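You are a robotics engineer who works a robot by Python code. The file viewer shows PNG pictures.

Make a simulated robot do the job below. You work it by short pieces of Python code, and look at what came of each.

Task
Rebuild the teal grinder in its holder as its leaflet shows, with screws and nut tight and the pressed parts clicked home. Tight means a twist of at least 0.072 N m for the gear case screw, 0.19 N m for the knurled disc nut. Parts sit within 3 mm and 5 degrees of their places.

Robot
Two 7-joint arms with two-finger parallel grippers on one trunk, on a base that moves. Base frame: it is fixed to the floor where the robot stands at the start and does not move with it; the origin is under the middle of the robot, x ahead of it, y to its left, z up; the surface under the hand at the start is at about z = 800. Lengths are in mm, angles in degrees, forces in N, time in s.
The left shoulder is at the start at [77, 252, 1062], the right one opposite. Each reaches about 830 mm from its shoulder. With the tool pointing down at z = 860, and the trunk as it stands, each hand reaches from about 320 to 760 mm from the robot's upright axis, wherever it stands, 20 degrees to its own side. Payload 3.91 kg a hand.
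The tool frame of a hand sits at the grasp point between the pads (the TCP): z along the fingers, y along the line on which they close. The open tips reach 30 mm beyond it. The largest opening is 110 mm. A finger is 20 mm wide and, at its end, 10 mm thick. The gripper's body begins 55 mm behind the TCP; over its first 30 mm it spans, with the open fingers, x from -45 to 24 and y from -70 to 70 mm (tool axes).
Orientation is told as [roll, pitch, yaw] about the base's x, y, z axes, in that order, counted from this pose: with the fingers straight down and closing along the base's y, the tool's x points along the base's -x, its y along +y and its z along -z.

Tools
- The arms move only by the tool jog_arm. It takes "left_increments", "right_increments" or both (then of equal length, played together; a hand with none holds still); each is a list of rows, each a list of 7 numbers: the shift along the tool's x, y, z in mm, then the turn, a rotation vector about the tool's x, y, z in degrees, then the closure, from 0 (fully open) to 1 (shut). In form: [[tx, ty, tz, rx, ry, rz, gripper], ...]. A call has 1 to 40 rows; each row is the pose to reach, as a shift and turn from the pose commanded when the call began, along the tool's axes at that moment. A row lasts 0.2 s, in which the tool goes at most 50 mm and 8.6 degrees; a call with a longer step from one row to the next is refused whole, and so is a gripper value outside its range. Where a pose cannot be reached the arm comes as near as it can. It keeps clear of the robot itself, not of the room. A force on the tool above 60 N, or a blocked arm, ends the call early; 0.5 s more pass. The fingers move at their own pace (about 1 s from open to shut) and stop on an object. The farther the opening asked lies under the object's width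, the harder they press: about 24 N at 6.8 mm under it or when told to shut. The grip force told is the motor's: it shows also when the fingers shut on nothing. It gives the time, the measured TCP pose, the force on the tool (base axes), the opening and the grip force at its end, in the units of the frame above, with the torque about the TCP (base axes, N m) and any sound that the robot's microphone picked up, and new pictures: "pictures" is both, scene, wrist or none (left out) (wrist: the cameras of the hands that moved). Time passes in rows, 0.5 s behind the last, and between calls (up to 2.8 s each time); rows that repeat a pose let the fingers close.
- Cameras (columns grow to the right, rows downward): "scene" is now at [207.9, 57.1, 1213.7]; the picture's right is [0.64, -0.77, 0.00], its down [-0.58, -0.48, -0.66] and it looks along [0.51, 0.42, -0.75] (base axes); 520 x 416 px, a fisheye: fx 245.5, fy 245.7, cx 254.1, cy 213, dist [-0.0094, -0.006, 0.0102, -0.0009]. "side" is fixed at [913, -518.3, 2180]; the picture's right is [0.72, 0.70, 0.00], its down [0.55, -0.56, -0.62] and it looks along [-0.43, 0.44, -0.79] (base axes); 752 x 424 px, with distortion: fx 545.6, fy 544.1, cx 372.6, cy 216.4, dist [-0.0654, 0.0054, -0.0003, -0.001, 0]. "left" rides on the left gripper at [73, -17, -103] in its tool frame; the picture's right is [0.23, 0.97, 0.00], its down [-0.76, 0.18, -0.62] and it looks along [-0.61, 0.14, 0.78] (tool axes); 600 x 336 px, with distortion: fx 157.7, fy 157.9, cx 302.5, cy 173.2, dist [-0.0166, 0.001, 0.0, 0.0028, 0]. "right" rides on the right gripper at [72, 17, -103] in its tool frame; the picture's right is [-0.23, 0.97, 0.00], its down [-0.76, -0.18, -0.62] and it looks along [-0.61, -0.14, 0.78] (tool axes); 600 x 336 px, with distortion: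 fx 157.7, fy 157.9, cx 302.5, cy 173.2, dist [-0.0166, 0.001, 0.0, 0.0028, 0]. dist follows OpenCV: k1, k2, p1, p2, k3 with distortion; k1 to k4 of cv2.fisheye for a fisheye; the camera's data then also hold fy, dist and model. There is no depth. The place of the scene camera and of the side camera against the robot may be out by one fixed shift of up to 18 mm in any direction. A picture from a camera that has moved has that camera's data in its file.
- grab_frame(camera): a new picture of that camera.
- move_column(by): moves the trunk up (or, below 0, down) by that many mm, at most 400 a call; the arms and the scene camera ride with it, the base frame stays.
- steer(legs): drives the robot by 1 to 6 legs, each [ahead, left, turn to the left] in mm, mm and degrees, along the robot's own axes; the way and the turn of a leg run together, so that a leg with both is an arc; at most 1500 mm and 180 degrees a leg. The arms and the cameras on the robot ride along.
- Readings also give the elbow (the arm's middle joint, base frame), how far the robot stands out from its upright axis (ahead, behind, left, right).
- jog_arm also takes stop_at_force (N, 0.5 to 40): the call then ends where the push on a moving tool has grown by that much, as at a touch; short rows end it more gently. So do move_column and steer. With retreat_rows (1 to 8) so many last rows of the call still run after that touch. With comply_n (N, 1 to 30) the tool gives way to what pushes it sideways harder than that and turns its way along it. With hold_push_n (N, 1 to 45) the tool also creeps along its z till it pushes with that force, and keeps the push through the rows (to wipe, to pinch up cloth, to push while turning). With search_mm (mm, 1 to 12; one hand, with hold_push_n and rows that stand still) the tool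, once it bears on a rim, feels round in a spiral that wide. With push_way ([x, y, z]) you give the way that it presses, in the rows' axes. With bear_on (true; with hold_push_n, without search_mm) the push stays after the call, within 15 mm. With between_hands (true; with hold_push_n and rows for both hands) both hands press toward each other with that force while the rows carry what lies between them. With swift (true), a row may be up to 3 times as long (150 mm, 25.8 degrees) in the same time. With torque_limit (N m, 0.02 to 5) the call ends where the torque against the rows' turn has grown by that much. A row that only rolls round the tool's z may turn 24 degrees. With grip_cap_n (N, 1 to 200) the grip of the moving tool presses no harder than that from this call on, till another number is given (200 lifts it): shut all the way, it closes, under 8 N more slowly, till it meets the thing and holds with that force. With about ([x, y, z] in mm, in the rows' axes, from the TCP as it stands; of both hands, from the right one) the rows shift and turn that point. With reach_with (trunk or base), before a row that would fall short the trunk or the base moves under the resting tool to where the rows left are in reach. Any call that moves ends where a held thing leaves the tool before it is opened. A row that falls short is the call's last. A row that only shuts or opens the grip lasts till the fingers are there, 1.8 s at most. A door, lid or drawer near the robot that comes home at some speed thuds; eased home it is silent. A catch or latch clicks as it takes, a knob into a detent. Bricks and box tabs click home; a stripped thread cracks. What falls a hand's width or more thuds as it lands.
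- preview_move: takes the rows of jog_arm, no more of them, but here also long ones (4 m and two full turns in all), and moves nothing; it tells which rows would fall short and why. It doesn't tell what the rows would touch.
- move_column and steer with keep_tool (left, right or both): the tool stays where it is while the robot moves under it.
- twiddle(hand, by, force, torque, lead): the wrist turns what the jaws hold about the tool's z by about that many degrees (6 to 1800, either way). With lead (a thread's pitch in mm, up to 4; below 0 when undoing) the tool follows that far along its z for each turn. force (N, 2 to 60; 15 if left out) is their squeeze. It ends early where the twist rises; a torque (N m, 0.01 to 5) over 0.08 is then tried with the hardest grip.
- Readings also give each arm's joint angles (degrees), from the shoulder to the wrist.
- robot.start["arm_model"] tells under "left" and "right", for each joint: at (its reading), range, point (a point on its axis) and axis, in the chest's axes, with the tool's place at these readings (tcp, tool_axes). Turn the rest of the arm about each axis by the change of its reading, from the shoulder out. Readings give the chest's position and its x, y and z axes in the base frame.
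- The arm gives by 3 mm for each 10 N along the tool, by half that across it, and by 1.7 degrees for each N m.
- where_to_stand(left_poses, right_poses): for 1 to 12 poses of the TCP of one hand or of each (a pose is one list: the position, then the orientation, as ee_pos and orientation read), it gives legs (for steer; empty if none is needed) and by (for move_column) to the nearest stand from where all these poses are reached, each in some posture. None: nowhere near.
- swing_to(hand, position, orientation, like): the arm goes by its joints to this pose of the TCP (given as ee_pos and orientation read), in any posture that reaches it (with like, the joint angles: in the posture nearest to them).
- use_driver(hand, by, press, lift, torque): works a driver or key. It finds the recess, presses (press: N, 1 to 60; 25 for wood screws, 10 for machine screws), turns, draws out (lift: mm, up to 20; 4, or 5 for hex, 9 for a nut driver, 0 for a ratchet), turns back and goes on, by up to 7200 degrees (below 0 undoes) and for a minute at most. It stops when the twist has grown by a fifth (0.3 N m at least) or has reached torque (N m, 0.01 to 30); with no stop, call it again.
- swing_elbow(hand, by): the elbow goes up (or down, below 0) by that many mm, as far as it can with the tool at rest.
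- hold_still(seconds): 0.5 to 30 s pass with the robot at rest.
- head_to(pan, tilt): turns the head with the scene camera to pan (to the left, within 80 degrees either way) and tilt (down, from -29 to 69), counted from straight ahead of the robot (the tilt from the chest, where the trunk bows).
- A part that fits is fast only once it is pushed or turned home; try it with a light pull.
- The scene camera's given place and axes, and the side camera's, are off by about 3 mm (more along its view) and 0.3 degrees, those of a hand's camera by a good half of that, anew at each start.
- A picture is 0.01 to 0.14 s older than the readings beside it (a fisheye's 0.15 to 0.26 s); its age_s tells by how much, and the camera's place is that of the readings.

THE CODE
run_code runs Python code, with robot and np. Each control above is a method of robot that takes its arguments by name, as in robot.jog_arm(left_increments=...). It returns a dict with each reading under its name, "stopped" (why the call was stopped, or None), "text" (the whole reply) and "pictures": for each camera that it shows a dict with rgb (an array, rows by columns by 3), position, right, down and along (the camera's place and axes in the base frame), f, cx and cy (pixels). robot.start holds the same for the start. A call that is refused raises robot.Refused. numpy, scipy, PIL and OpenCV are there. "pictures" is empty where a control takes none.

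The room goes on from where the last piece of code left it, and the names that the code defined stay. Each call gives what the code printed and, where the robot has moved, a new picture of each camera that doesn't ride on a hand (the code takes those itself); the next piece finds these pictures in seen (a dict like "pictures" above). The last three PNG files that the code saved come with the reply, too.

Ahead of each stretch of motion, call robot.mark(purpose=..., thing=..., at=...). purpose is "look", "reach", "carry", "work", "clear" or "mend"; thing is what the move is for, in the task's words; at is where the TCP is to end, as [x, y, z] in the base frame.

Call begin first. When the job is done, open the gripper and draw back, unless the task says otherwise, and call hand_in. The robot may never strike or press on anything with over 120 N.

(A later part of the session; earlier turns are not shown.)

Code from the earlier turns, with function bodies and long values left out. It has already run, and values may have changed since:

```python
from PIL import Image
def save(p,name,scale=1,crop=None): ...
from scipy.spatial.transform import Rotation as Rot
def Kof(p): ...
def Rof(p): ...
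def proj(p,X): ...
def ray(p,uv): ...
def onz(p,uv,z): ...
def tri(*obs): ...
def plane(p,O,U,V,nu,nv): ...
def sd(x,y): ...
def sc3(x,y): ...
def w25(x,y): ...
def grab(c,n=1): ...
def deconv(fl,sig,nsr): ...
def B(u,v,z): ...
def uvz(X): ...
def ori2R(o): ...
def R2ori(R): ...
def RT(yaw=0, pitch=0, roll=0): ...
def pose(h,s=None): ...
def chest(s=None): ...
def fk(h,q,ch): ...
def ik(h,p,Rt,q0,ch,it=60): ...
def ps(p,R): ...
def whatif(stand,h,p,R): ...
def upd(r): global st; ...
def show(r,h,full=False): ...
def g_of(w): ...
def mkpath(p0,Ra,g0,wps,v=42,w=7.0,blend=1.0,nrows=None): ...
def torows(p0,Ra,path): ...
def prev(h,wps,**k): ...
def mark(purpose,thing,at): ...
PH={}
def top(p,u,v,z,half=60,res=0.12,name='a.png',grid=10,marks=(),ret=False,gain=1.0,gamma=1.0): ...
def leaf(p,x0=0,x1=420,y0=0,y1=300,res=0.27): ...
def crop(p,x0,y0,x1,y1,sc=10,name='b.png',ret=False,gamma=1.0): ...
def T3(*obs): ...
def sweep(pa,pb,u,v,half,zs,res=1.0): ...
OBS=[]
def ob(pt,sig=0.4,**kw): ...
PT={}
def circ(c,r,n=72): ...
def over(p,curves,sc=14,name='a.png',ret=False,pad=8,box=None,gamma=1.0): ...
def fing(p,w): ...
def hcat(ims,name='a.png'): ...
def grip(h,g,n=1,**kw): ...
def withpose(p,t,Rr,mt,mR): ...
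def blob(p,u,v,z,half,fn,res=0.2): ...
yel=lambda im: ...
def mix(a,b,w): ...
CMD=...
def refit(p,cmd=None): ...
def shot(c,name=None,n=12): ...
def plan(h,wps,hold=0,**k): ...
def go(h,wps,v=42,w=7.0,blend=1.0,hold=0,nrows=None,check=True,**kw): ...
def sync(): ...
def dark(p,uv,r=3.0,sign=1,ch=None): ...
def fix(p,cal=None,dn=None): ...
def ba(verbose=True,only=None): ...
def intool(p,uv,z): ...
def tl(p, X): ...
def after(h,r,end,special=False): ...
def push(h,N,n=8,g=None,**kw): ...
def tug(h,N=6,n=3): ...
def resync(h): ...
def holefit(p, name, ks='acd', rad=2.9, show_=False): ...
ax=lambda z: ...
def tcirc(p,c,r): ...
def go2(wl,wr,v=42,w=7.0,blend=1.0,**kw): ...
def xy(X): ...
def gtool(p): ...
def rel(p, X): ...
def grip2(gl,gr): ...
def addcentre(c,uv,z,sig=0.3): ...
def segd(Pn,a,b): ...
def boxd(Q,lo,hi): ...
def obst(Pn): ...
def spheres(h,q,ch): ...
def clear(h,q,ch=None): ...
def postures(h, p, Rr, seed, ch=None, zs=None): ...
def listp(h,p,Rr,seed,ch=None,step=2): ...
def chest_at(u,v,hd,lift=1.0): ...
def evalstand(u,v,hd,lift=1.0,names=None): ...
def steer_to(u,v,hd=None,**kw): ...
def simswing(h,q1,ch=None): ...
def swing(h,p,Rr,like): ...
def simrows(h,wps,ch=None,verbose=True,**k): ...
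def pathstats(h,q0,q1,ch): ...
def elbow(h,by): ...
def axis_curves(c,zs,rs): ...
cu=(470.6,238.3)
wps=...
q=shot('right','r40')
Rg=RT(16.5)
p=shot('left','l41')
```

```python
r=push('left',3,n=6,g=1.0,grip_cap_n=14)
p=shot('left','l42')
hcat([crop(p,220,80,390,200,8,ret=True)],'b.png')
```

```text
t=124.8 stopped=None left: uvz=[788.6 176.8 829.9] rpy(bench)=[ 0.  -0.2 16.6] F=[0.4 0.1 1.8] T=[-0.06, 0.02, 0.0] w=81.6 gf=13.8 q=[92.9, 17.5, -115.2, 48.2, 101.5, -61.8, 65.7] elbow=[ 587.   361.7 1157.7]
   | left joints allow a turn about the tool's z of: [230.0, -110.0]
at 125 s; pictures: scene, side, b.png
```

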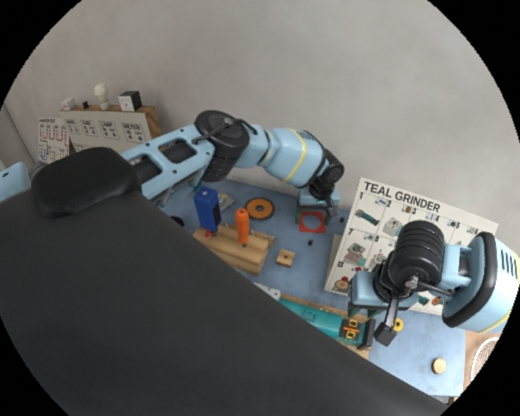

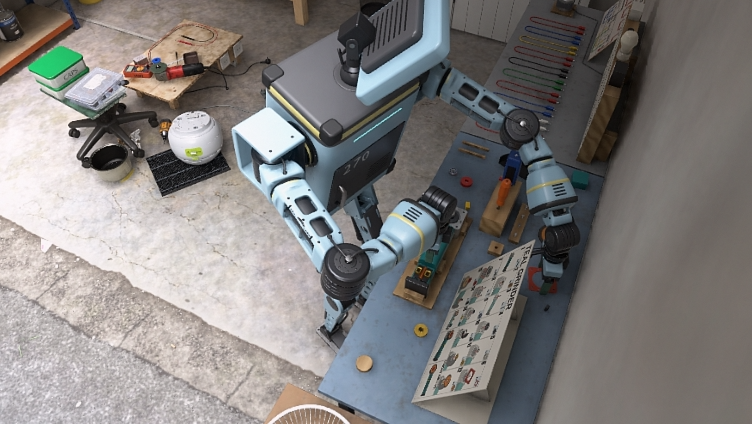

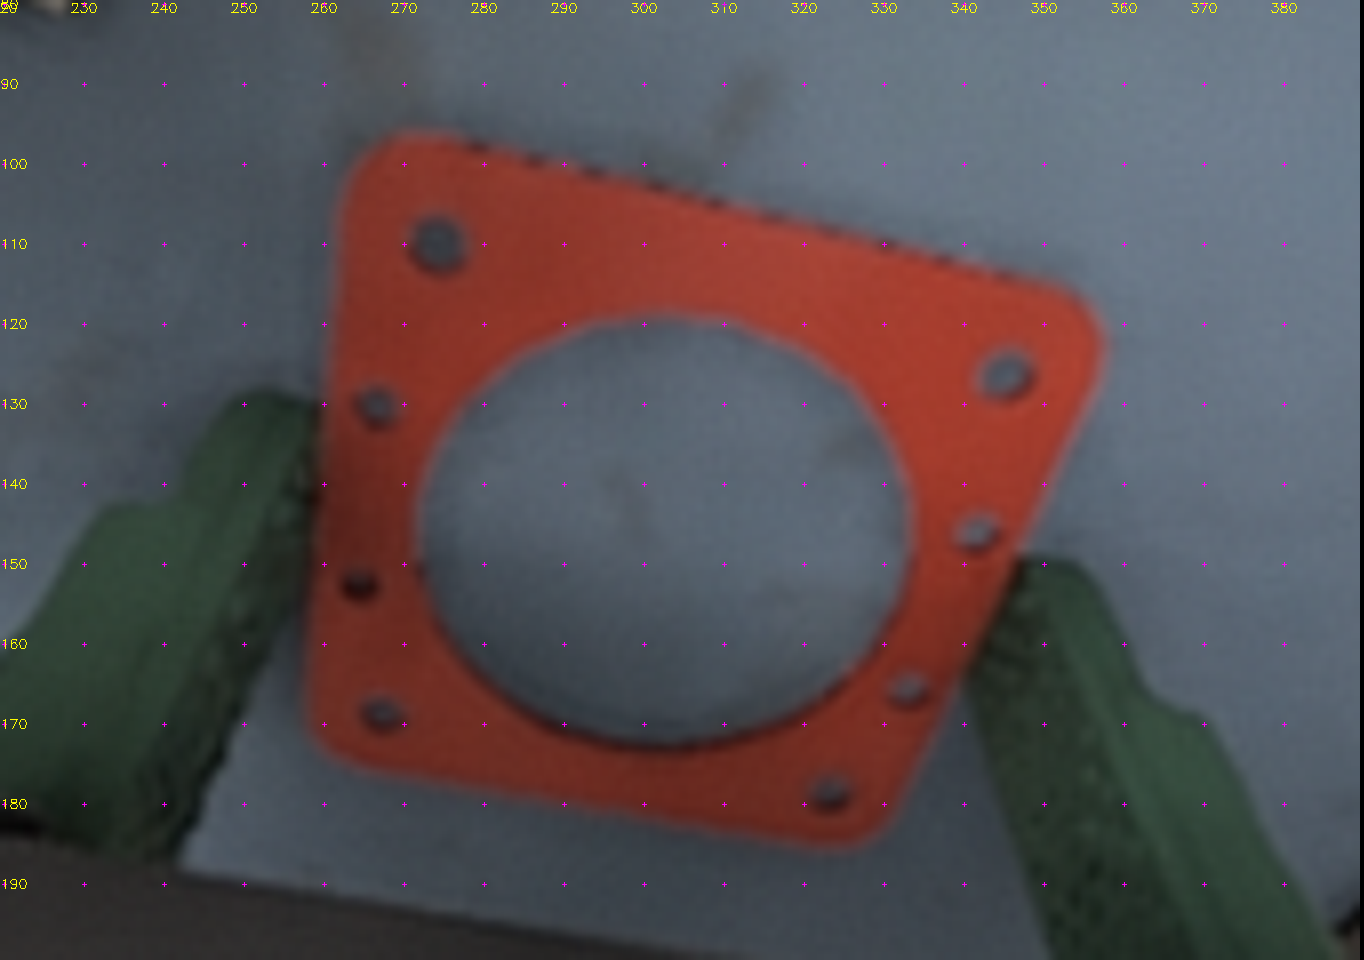

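```python
p=PH['l42']
gh={'gA':(274.2,110),'gB':(345.2,126.4),'gC':(323.2,178.7),'gD':(267.2,168.8),'d1':(266.6,130.2),'d2':(264.4,152.6),'d3':(341.6,146.1),'d4':(333,165.9)}
it={k:intool(p,dark(p,v,3.2,ch=(1,0,0)),28.5) for k,v in gh.items()}
print(it); og=np.mean([it[k] for k in('gA','gB','gC','gD')],0); print('centre',og)
Rp=RT(-90)
wps=[(B(788,178,868),Rg,1.0),(B(775,213,945),RT(8),1.0),(B(620,222,985),RT(-42),1.0),(B(470.6,238.3,975),Rp,1.0),(B(470.6,238.3,908),Rp,1.0)]
q_,w_=simrows('left',wps,v=36)
print(prev('left',wps,v=36))
q=PH['r40']
for uv in [(480,71.5),(447.5,132)]: print(uvz(onz(q,uv,862)))
```

```text
{'gA': array([ 29.58, -30.94,  28.5 ]), 'gB': array([29.71, 31.51, 28.5 ]), 'gC': array([-32.9 ,  31.45,  28.5 ]), 'gD': array([-32.79, -30.92,  28.5 ]), 'd1': array([ 10.11, -35.65,  28.5 ]), 'd2': array([-13.07, -35.55,  28.5 ]), 'd3': array([10.06, 36.37, 28.5 ]), 'd4': array([-13.63,  37.22,  28.5 ])}
centre [-1.6    0.275 28.5  ]
[788. 177. 839.] [  94.   18. -115.   49.  102.  -62.   66.] 0 elbow z 1165 [(28, 'wall', 'wrist'), (30, 'leaflet', 'cam')]
[787. 180. 864.] [  97.   20. -115.   54.  101.  -64.   68.] 0 elbow z 1183 [(23, 'leaflet', 'cam'), (29, 'wall', 'wrist')]
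[783. 191. 896.] [ 101.   25. -115.   62.  101.  -66.   68.] 0 elbow z 1207 [(29, 'leaflet', 'cam'), (33, 'wall', 'wrist')]
[778. 205. 927.] [ 105.   29. -115.   68.  101.  -68.   66.] 0 elbow z 1229 [(38, 'wall', 'wrist'), (48, 'leaflet', 'cam')]
[765. 213. 946.] [ 108.   32. -116.   75.  100.  -69.   64.] 0 elbow z 1243 [(50, 'leaflet', 'body'), (51, 'wall', 'wrist')]
[745. 215. 953.] [ 110.   34. -116.   81.   99.  -69.   62.] 0 elbow z 1251 [(42, 'leaflet', 'body'), (71, 'wall', 'wrist')]
[724. 216. 958.] [ 111.   36. -116.   87.   97.  -69.   59.] 0 elbow z 1257 [(41, 'leaflet', 'body'), (92, 'wall', 'wrist')]
[703. 217. 964.] [ 112.   38. -116.   93.   96.  -69.   56.] 0 elbow z 1262 [(38, 'leaflet', 'body'), (102, 'orange', 'body')]
[682. 218. 969.] [ 114.   39. -117.   99.   95.  -69.   53.] 0 elbow z 1267 [(41, 'leaflet', 'body'), (93, 'orange', 'body')]
[661. 220. 974.] [ 115.   41. -117.  104.   94.  -69.   50.] 0 elbow z 1272 [(56, 'leaflet', 'body'), (85, 'orange', 'body')]
[640. 221. 980.] [ 116.   42. -117.  109.   93.  -69.   48.] 0 elbow z 1276 [(76, 'leaflet', 'body'), (79, 'orange', 'body')]
[619. 222. 984.] [ 117.   43. -117.  113.   92.  -70.   45.] 0 elbow z 1279 [(74, 'orange', 'body'), (100, 'leaflet', 'body')]
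[598. 224. 984.] [ 117.   44. -117.  118.   90.  -70.   42.] 0 elbow z 1280 [(68, 'orange', 'body'), (107, 'blue', 'body')]
[577. 227. 982.] [ 117.   44. -118.  122.   89.  -69.   39.] 0 elbow z 1281 [(64, 'orange', 'body'), (108, 'blue', 'body')]
[556. 229. 981.] [ 117.   44. -118.  126.   87.  -69.   36.] 0 elbow z 1281 [(63, 'orange', 'body'), (109, 'blue', 'cam')]
[535. 231. 979.] [ 118.   44. -119.  130.   85.  -69.   34.] 0 elbow z 1281 [(65, 'orange', 'body'), (110, 'blue', 'cam')]
[514. 234. 978.] [ 117.   44. -119.  134.   84.  -69.   31.] 0 elbow z 1281 [(71, 'orange', 'body'), (113, 'blue', 'cam')]
[493. 236. 976.] [ 117.   43. -120.  137.   82.  -69.   29.] 0 elbow z 1280 [(80, 'orange', 'body'), (117, 'blue', 'cam')]
[475. 238. 970.] [ 116.   42. -121.  140.   79.  -69.   28.] 0 elbow z 1277 [(87, 'orange', 'body'), (120, 'blue', 'cam')]
[471. 238. 943.] [ 113.   41. -123.  139.   73.  -67.   28.] 0 elbow z 1259 [(79, 'orange', 'body'), (108, 'blue', 'fore')]
[471. 238. 917.] [ 109.   40. -125.  137.   69.  -66.   29.] 0 elbow z 1242 [(75, 'orange', 'body'), (88, 'blue', 'fore')]
[471. 238. 908.] [ 108.   39. -126.  136.   67.  -65.   30.] 0 elbow z 1237 [(75, 'orange', 'body'), (82, 'blue', 'fore')]
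every row is in reach
[435.9 228.3 862. ]
[507.6 227.9 862. ]
at 125 s; pictures: scene, side
```

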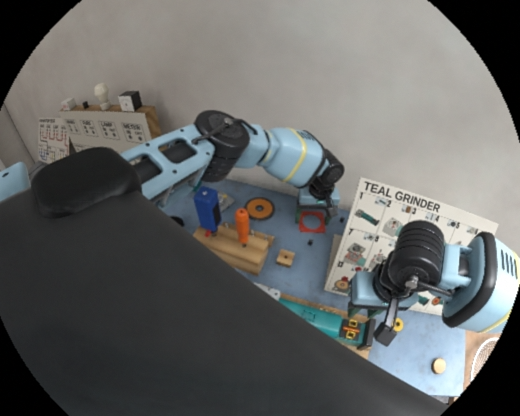

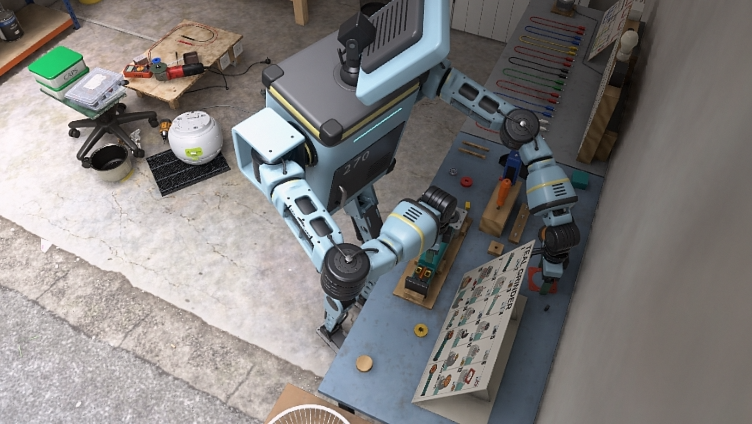

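```python
mark('carry','gasket',B(470.3,239.9,892))
wps=[(B(788,178,868),Rg,1.0),(B(775,213,945),RT(8),1.0),(B(620,222,985),RT(-42),1.0),(B(470.3,239.9,975),Rp,1.0),(B(470.3,239.9,906),Rp,1.0)]
r=go('left',wps,v=36)
p=shot('left','l43'); q=shot('right','r43')
hcat([crop(p,235,85,375,195,7,ret=True),crop(q,425,55,555,150,7,ret=True,gamma=.7)],'b.png')
```

```text
t=129.6 stopped=None left: uvz=[470.3 240.3 905.5] rpy(bench)=[ -0.4  -0.1 -89.7] F=[ 0.8 -0.8  0.8] T=[0.02, 0.0, 0.0] w=81.6 gf=14.8 q=[107.7, 40.2, -125.4, 136.4, 67.1, -65.4, 29.5] elbow=[ 583.4  493.4 1232.2]
   | left joints allow a turn about the tool's z of: [210.0, -150.0]
    err [-0.   0.4 -0.5] [-0.23  0.35  0.3 ] 22 rows
at 130 s; pictures: scene, side, b.png
```

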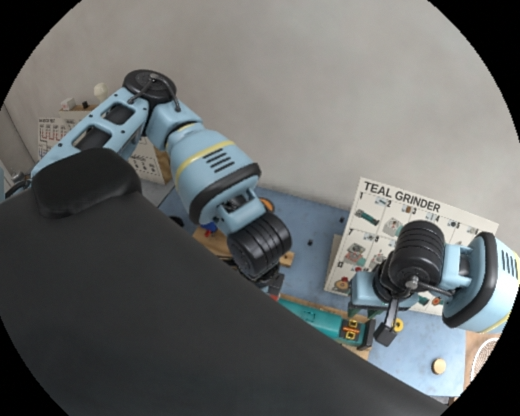

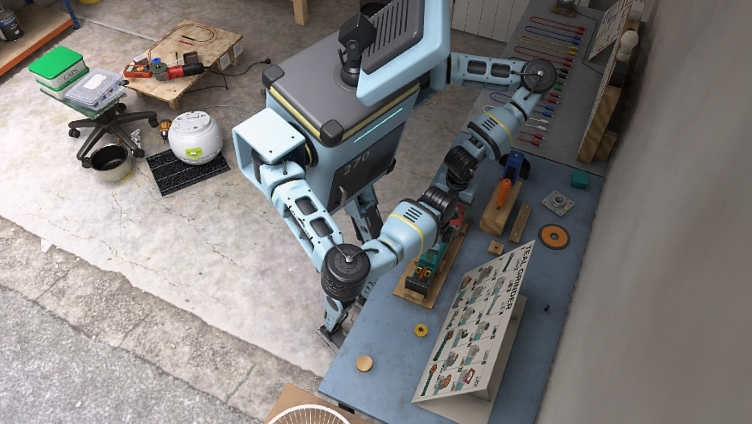

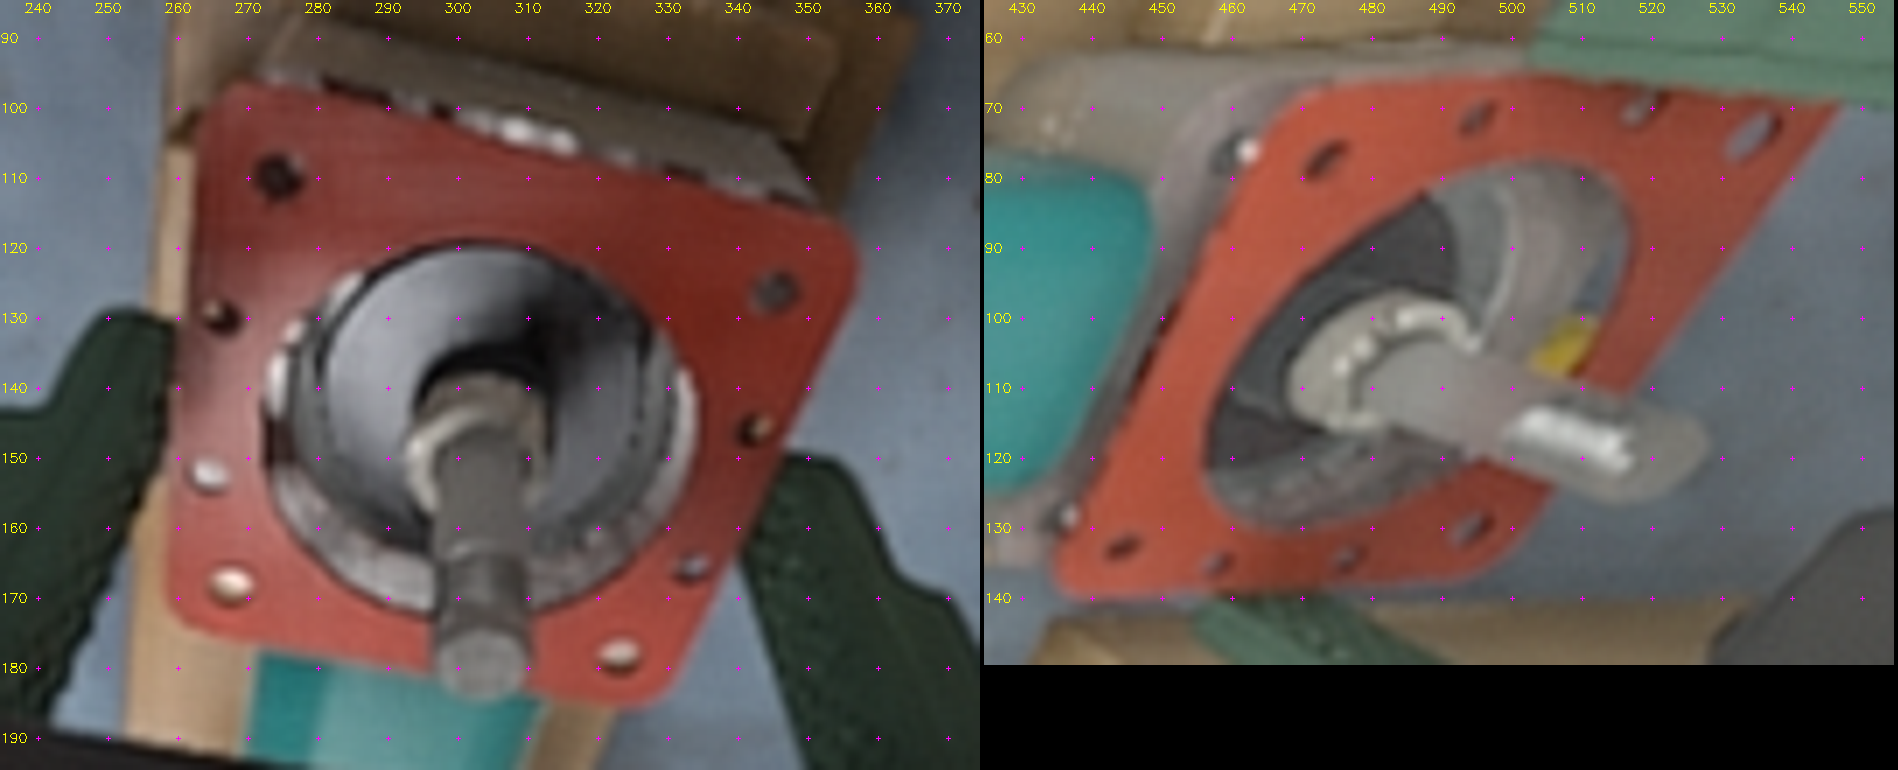

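```python
p=PH['l43'];q=PH['r43'];q0=PH['r40']
zt=pose('left')[0][2]-28.5
gq=np.array([uvz(onz(q,dark(q,uv,3.5,ch=(1,-1,0)),zt)) for uv in [(473.5,77.3),(534.7,73.7),(494,130),(444.5,132.7)]]); print(gq,gq.mean(0))
print(holefit(q0,'r40','abd'))
cc=np.array([uvz(onz(q0,o[2],862)) for o in OBS if o[1]=='r40']); print(cc)
# left: spindle top and spacer relative to gasket centre
gc=tl(p,og)[0]; print('gasket centre by left pose',uvz(gc))
print('spindle top',uvz(onz(p,(303.4,179.5),918.7)))
cv=axis_curves(cu,[918.7,878.5,862],[5,9.5,29])
hcat([over(p,cv,10,box=(260,110,345,195),ret=True),over(q0,[circ(PT['hole_'+k],2.9) for k in 'abcd']+[circ(B(470.6+s*35.5,238.3-11.8,z),2) for s in(-1,1) for z in (862,868)],8,box=(425,55,545,150),ret=True,gamma=.7)])
```

```text
[[438.6 210.3 877. ]
 [437.9 272.6 877. ]
 [500.1 272.3 877. ]
 [500.7 210.3 877. ]] [469.325 241.375 877.   ]
{'a': array([515.6,  73.7]), 'b': array([480.8, 126.1]), 'd': array([458.4,  76.6])}
[[439.8 269.8 862. ]
 [501.  268.9 862. ]
 [439.8 206.9 862. ]]
gasket centre by left pose [470.4 238.9 877.3]
spindle top [471.7 237.2 918.7]
at 130 s; pictures: a.png
```

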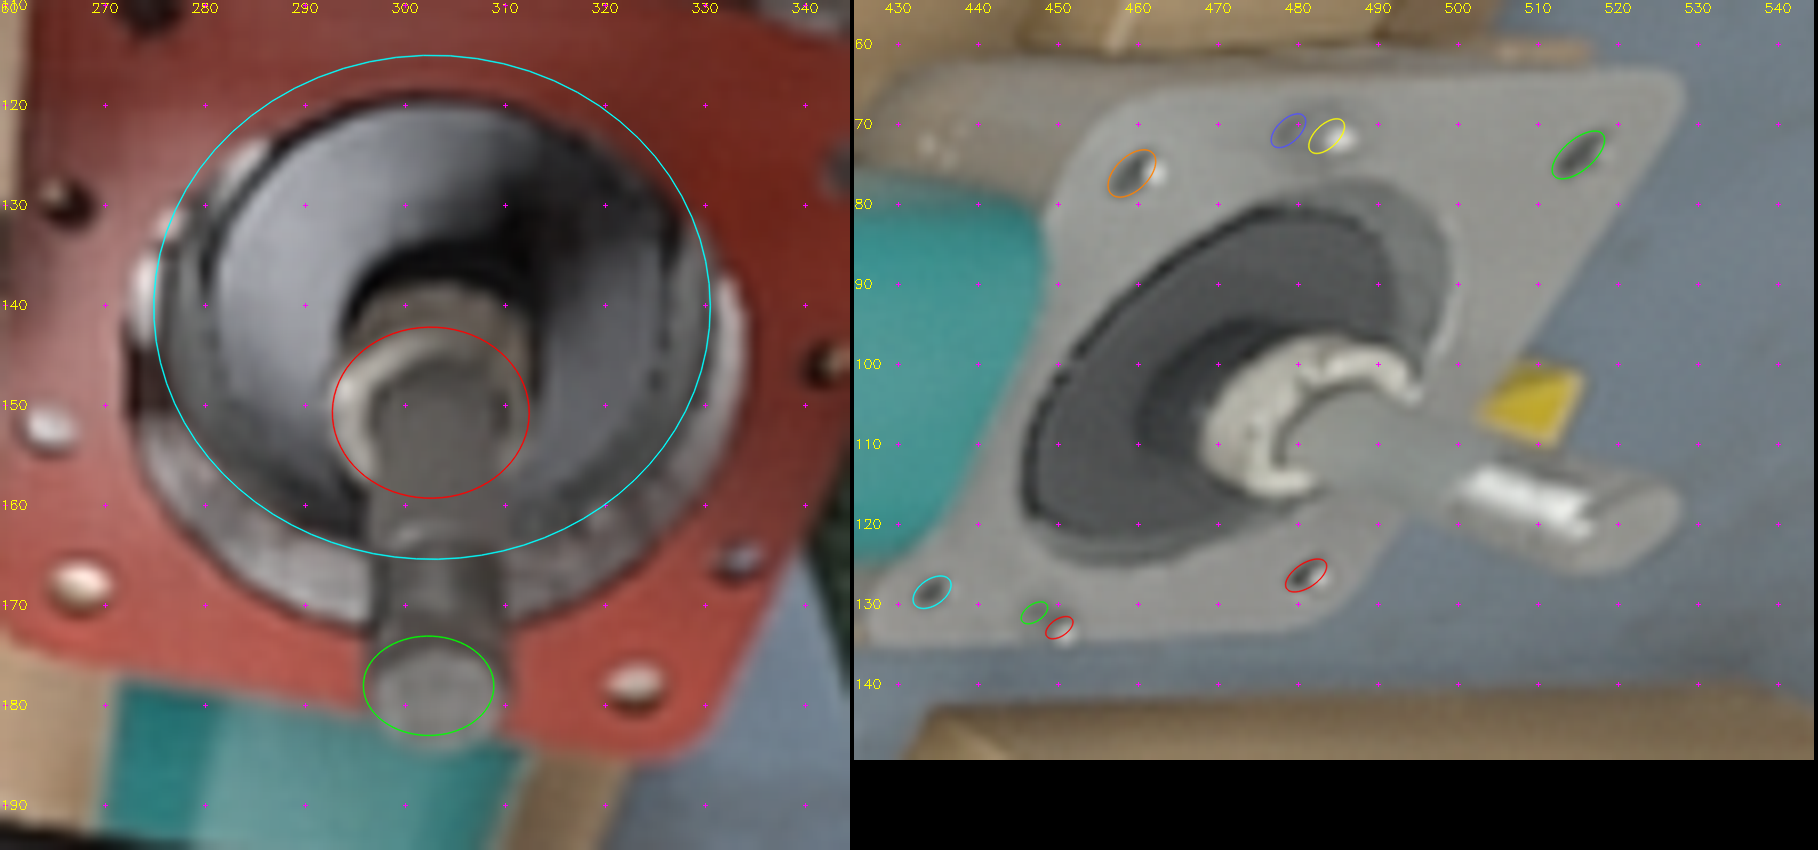

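```python
pc,Rc=CMD['left']; u0=uvz(pc); print(u0)
Rp2=Rot.from_euler('z',-0.5,degrees=True).as_matrix()@Rc
tgt=B(u0[0]+1.2,u0[1]-2.2,0)
r=go('left',[(tgt+[0,0,902],Rp2,1.0),(tgt+[0,0,889],Rp2,1.0)],v=2.5,stop_at_force=3,blend=0)
p=shot('left','l44'); q=shot('right','r44')
hcat([crop(p,235,85,375,195,7,ret=True),crop(q,425,55,555,150,7,ret=True,gamma=.7)],'b.png')
```

```text
[470.3 240.  905.8]
t=131.2 stopped=stopped in row 6 (left hand): the force on the tool changed by as much as was asked; the commanded pose now lies on the row's line, as far along as the tool got left: uvz=[470.5 238.3 900.6] rpy(bench)=[ -0.1   0.1 -90.2] F=[ 0.   0.1 -1. ] T=[0.04, 0.01, -0.02] w=81.6 gf=14.2 q=[106.9, 39.2, -125.5, 135.6, 66.1, -65.5, 29.7] elbow=[ 581.4  490.2 1227.4]
   | left joints allow a turn about the tool's z of: [210.0, -150.0]
   | stopped in row 6 (left hand): the force on the tool changed by as much as was asked; the commanded pose now lies on the row's line, as far along as the tool got
    err [-1.   0.5 11.6] [0.13 0.02 0.21] 10 rows
at 131 s; pictures: scene, side, b.png
```

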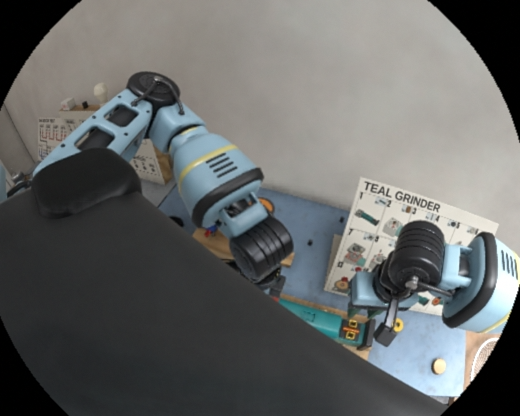

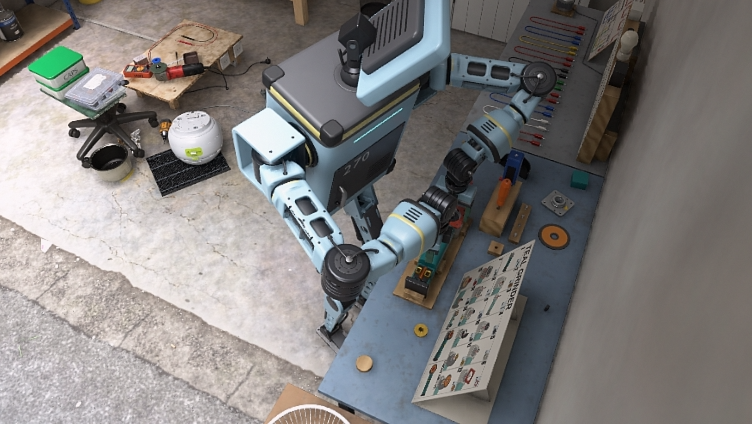

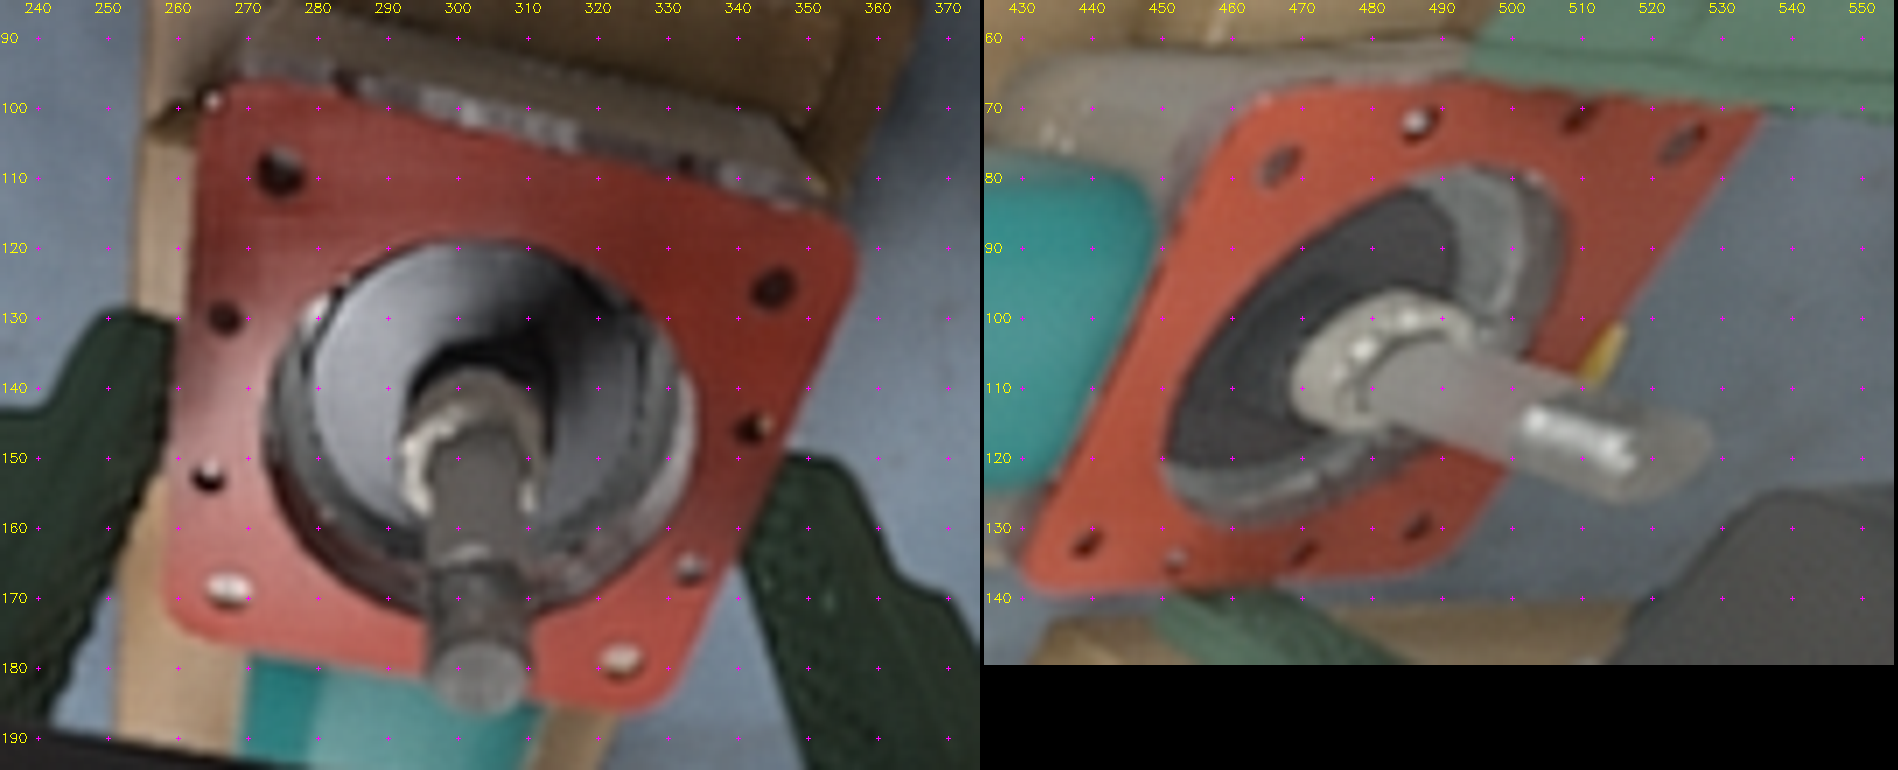

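```python
q0=PH['r40']
hcat([crop(p,256,144,274,162,25,ret=True),crop(p,324,157,342,175,25,ret=True),crop(q,478,63,496,81,25,ret=True),crop(q,443,125,461,143,25,ret=True)],'a.png')
hcat([crop(PH['l42'],256,144,274,162,25,ret=True),crop(PH['l42'],324,157,342,175,25,ret=True),crop(q0,478,63,496,81,25,ret=True),crop(q0,443,125,461,143,25,ret=True)],'b.png')
zt=pose('left')[0][2]-28.5
gq=np.array([uvz(onz(q,dark(q,uv,3.5,ch=(1,-1,0)),zt)) for uv in [(467,78.3),(524.4,75),(486.5,130),(439.3,132.2)]]); print(gq,gq.mean(0))
print('gasket centre by left pose',uvz(tl(p,og)[0]),'spindle top',uvz(onz(p,(303,181.3),918.7)))
```

```text
[[439.8 207.7 872.1]
 [439.4 268.  872.1]
 [501.9 268.6 872.1]
 [501.8 207.4 872.1]] [470.725 237.925 872.1  ]
gasket centre by left pose [470.9 237.  872. ] spindle top [471.  237.9 918.7]
at 131 s; pictures: a.png, b.png
```

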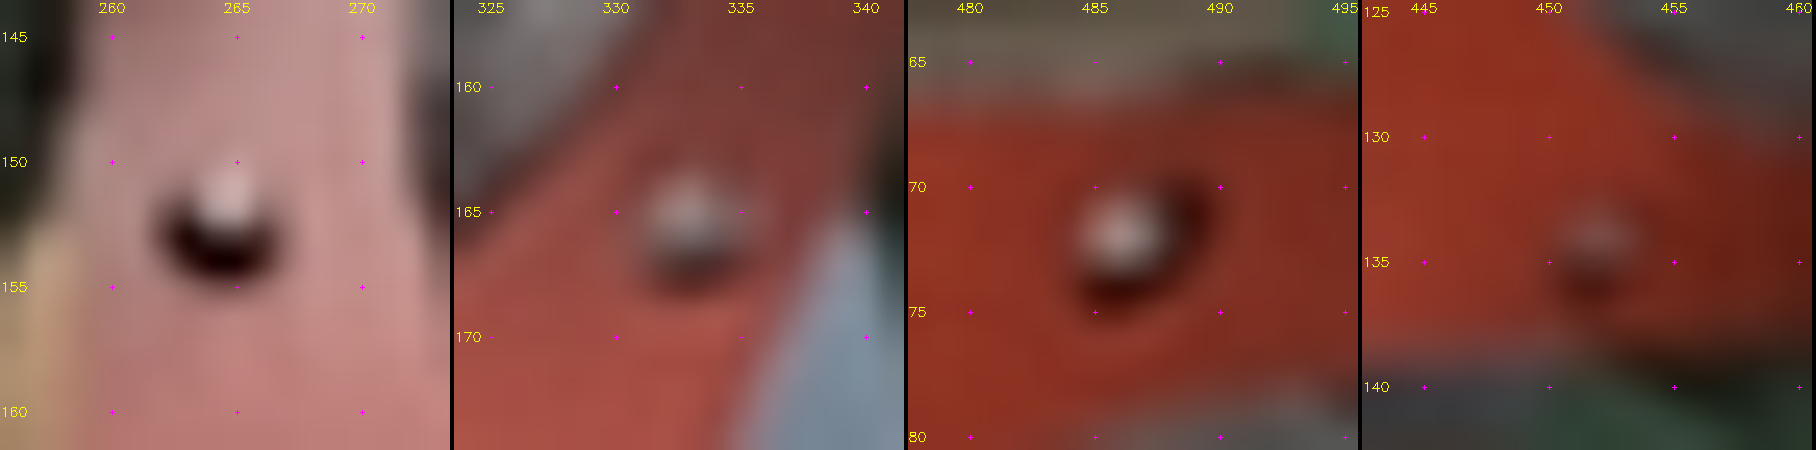

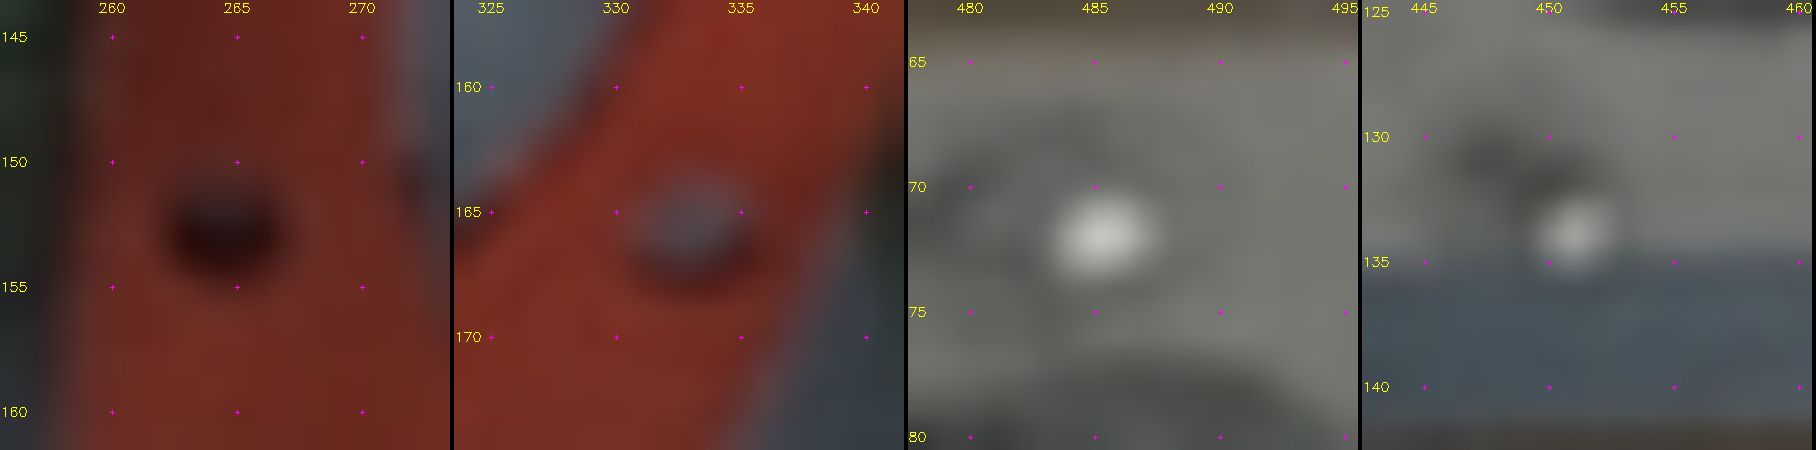

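```python
pc,Rc=CMD['left']; u0=uvz(pc); print(u0)
tgt=B(u0[0],u0[1]+0.7,0)
r=go('left',[(tgt+[0,0,u0[2]-0.3],Rc,1.0),(tgt+[0,0,889],Rc,1.0)],v=2.5,stop_at_force=5,blend=0)
p=shot('left','l45'); q=shot('right','r45')
hcat([crop(p,235,85,375,195,7,ret=True),crop(q,425,55,555,150,7,ret=True,gamma=.7)],'b.png')
```

```text
[470.5 238.3 900.6]
t=132.9 stopped=stopped in row 6 (left hand): the force on the tool changed by as much as was asked; the commanded pose now lies on the row's line, as far along as the tool got left: uvz=[471.3 239.1 896.4] rpy(bench)=[  0.1  -0.1 -90.3] F=[ 0.6 -0.3  0.6] T=[0.01, -0.01, 0.02] w=81.6 gf=14.5 q=[106.2, 39.4, -125.7, 135.4, 65.0, -65.3, 29.8] elbow=[ 583.   489.4 1225. ]
   | left joints allow a turn about the tool's z of: [210.0, -150.0]
   | stopped in row 6 (left hand): the force on the tool changed by as much as was asked; the commanded pose now lies on the row's line, as far along as the tool got
    err [0.8 0.1 7.4] [-0.13 -0.25 -0.1 ] 7 rows
at 133 s; pictures: scene, side, b.png
```

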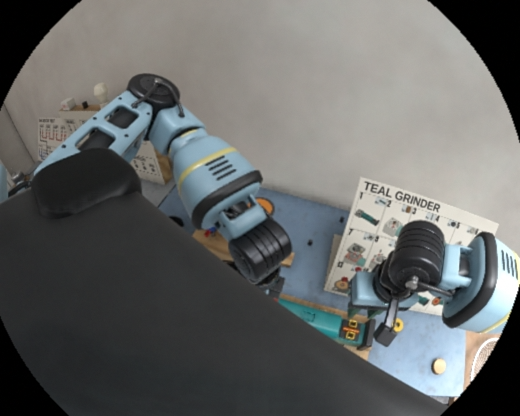

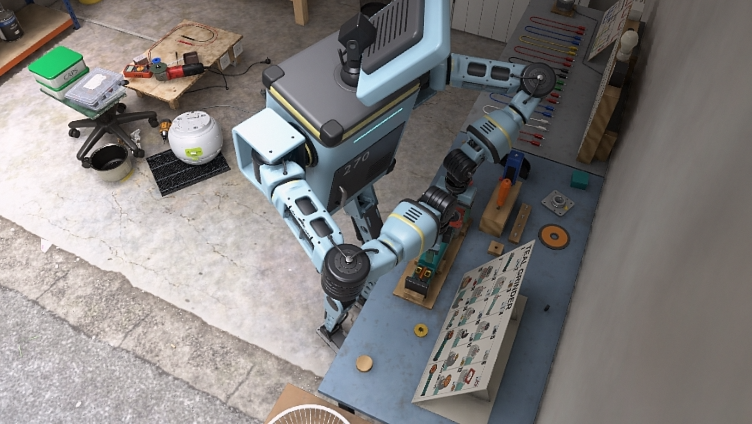

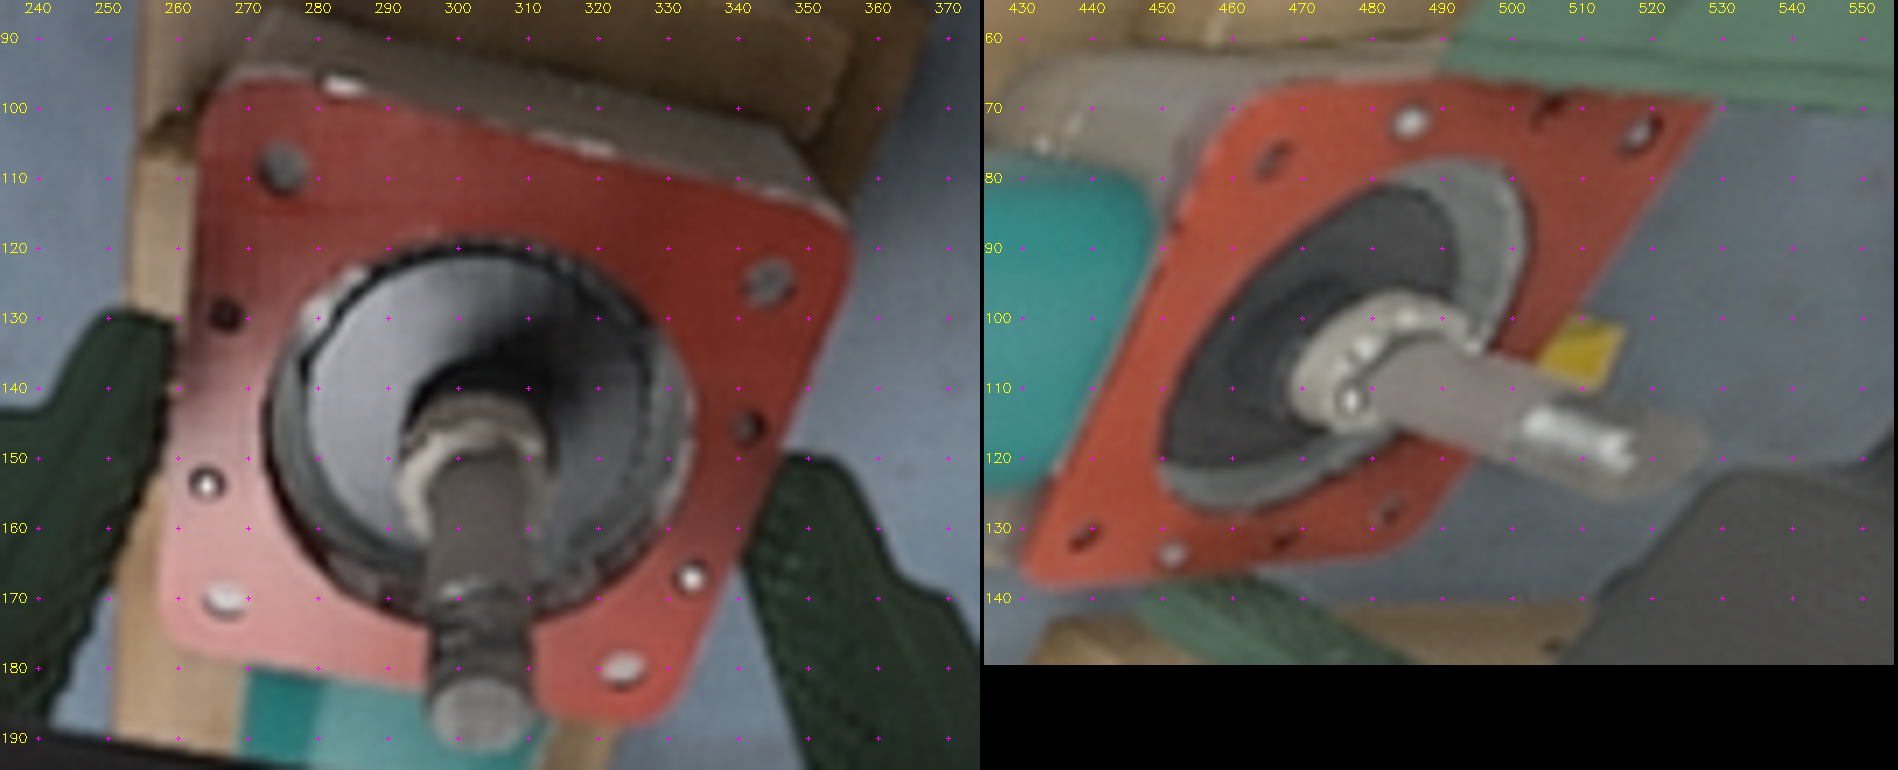

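```python
mark('clear','gasket',B(470.6,238.3,965))
r=grip('left',g_of(92),grip_cap_n=200)
p=shot('left','l46'); q=shot('right','r46')
hcat([crop(p,235,85,375,195,7,ret=True),crop(q,425,55,555,150,7,ret=True,gamma=.7)],'b.png')
```

```text
t=133.4 stopped=None left: uvz=[471.3 239.  896.4] rpy(bench)=[  0.1  -0.1 -90.3] F=[0.3 0.8 1.1] T=[0.0, -0.03, -0.02] w=91.6 gf=0.0 q=[106.1, 39.4, -125.7, 135.4, 65.0, -65.3, 29.8] elbow=[ 583.   489.4 1225. ]
   | left joints allow a turn about the tool's z of: [210.0, -150.0]
at 133 s; pictures: scene, side, b.png
```

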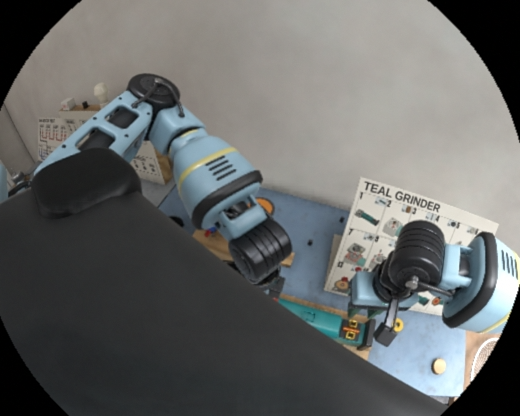

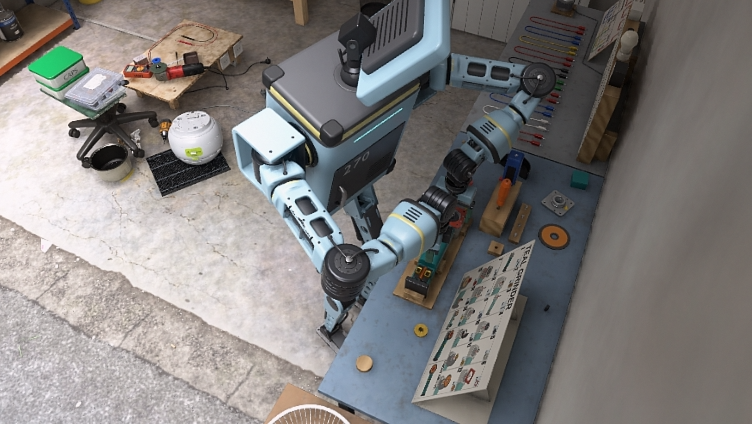

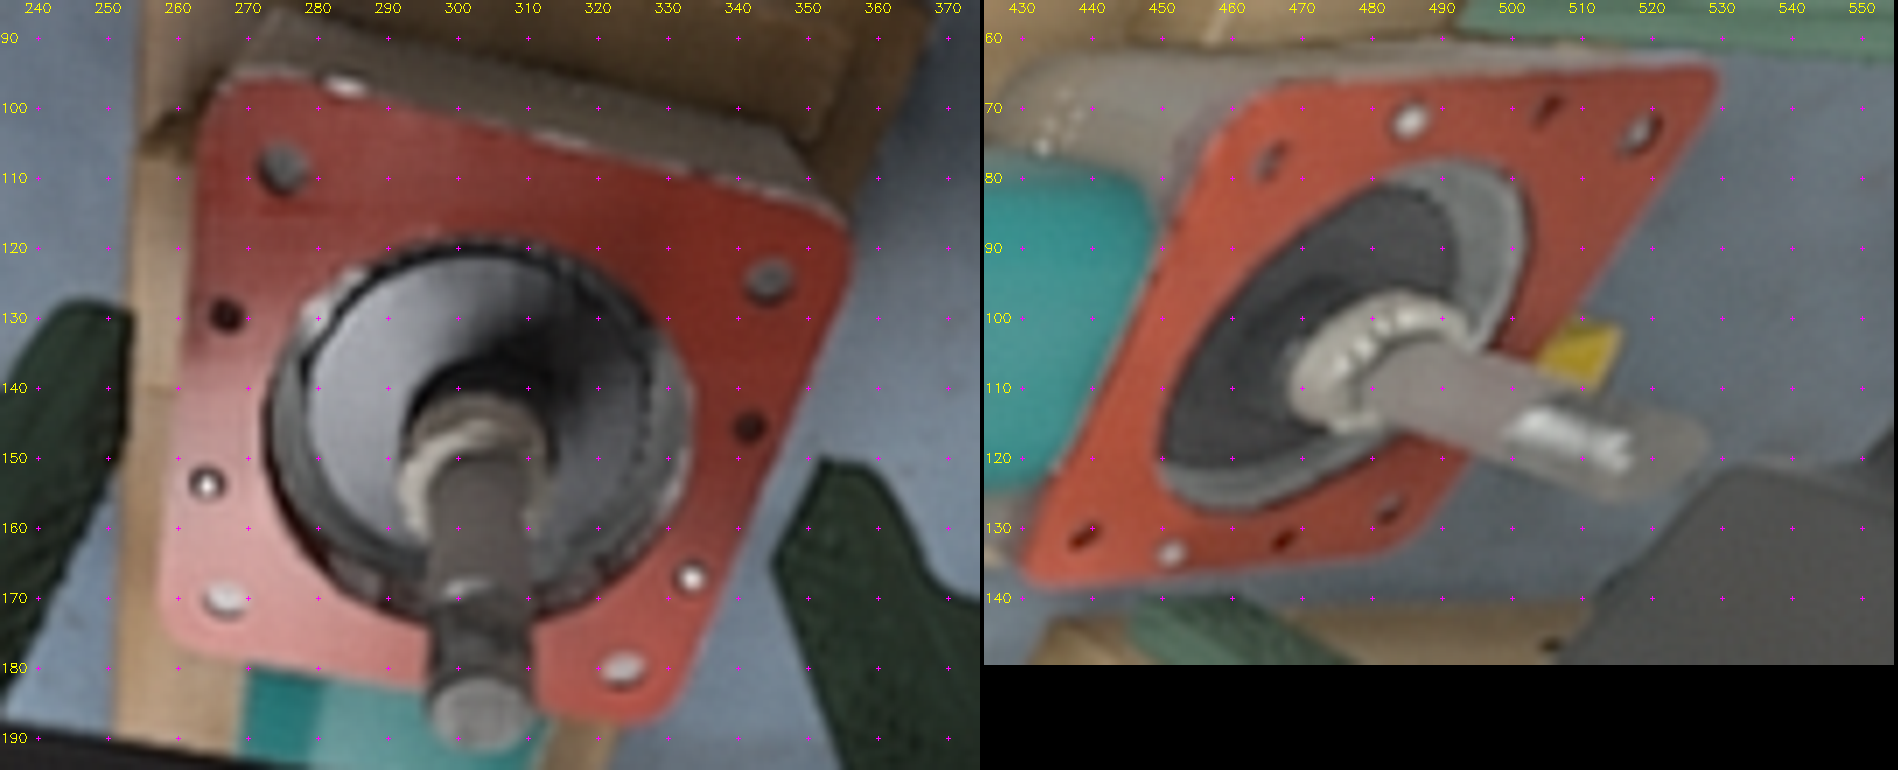

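```python
from scipy.optimize import least_squares
p=PH['l46'];q=PH['r46']
# gasket holes in its own frame (u,v)
GH=np.array([[-31,-31],[-31,31],[31,31],[31,-31],[-35.8,12],[35.8,12]],float)
uvq=[dark(q,uv,3.3,ch=(1,-1,0)) for uv in [(465.5,77.5),(518.3,73.6),(482.6,127.3),(438.8,131),(505.3,70),(467.5,131.7)]]
uvp=[dark(p,uv,3.6,ch=(1,-1,0)) for uv in [(266.7,170.3),(275,108.4),(344.4,124.8),(323.4,180),(267,129.6),(341.5,145.6)]]
print(uvq,uvp)
def gpts(x,P2=GH):
    Rr=Rot.from_rotvec(np.radians(x[3:6])).as_matrix(); Q=np.c_[P2,np.zeros(len(P2))]@Rr.T+x[:3]
    return np.array([B(*a) for a in Q])
for nm,pp,uu in(('r',q,uvq),('l',p,uvp)):
    s_=least_squares(lambda x:(proj(pp,gpts(x))-np.array(uu)).ravel(),[470.6,238.3,868,0,0,0]); print(nm,s_.x.round(2),np.abs(s_.fun).max().round(2))
hcat([crop(PH['r40'],415,55,475,145,11,ret=True,gamma=.7),crop(q,415,55,475,145,11,ret=True,gamma=.7)],'a.png')
hcat([crop(PH[k],230,60,380,200,6,ret=True,gamma=.8) for k in('r6','l35')],'b.png')
```

```text
[array([465.14,  77.8 ]), array([518.12,  73.71]), array([482.68, 127.58]), array([439.21, 130.87]), array([505.5 ,  64.59]), array([466.82, 139.31])] [array([266.79, 170.07]), array([274.99, 108.6 ]), array([344.4 , 124.89]), array([323.41, 180.1 ]), array([266.34, 129.66]), array([342.  , 145.93])]
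r [ 4.6682e+02  2.2617e+02  8.8029e+02 -7.8100e+00 -2.7700e+00 -7.1000e-01] 4.86
l [ 4.7131e+02  2.3829e+02  8.6861e+02 -5.0200e+00  2.5000e-01 -5.0000e-01] 0.33
at 133 s; pictures: a.png, b.png
```

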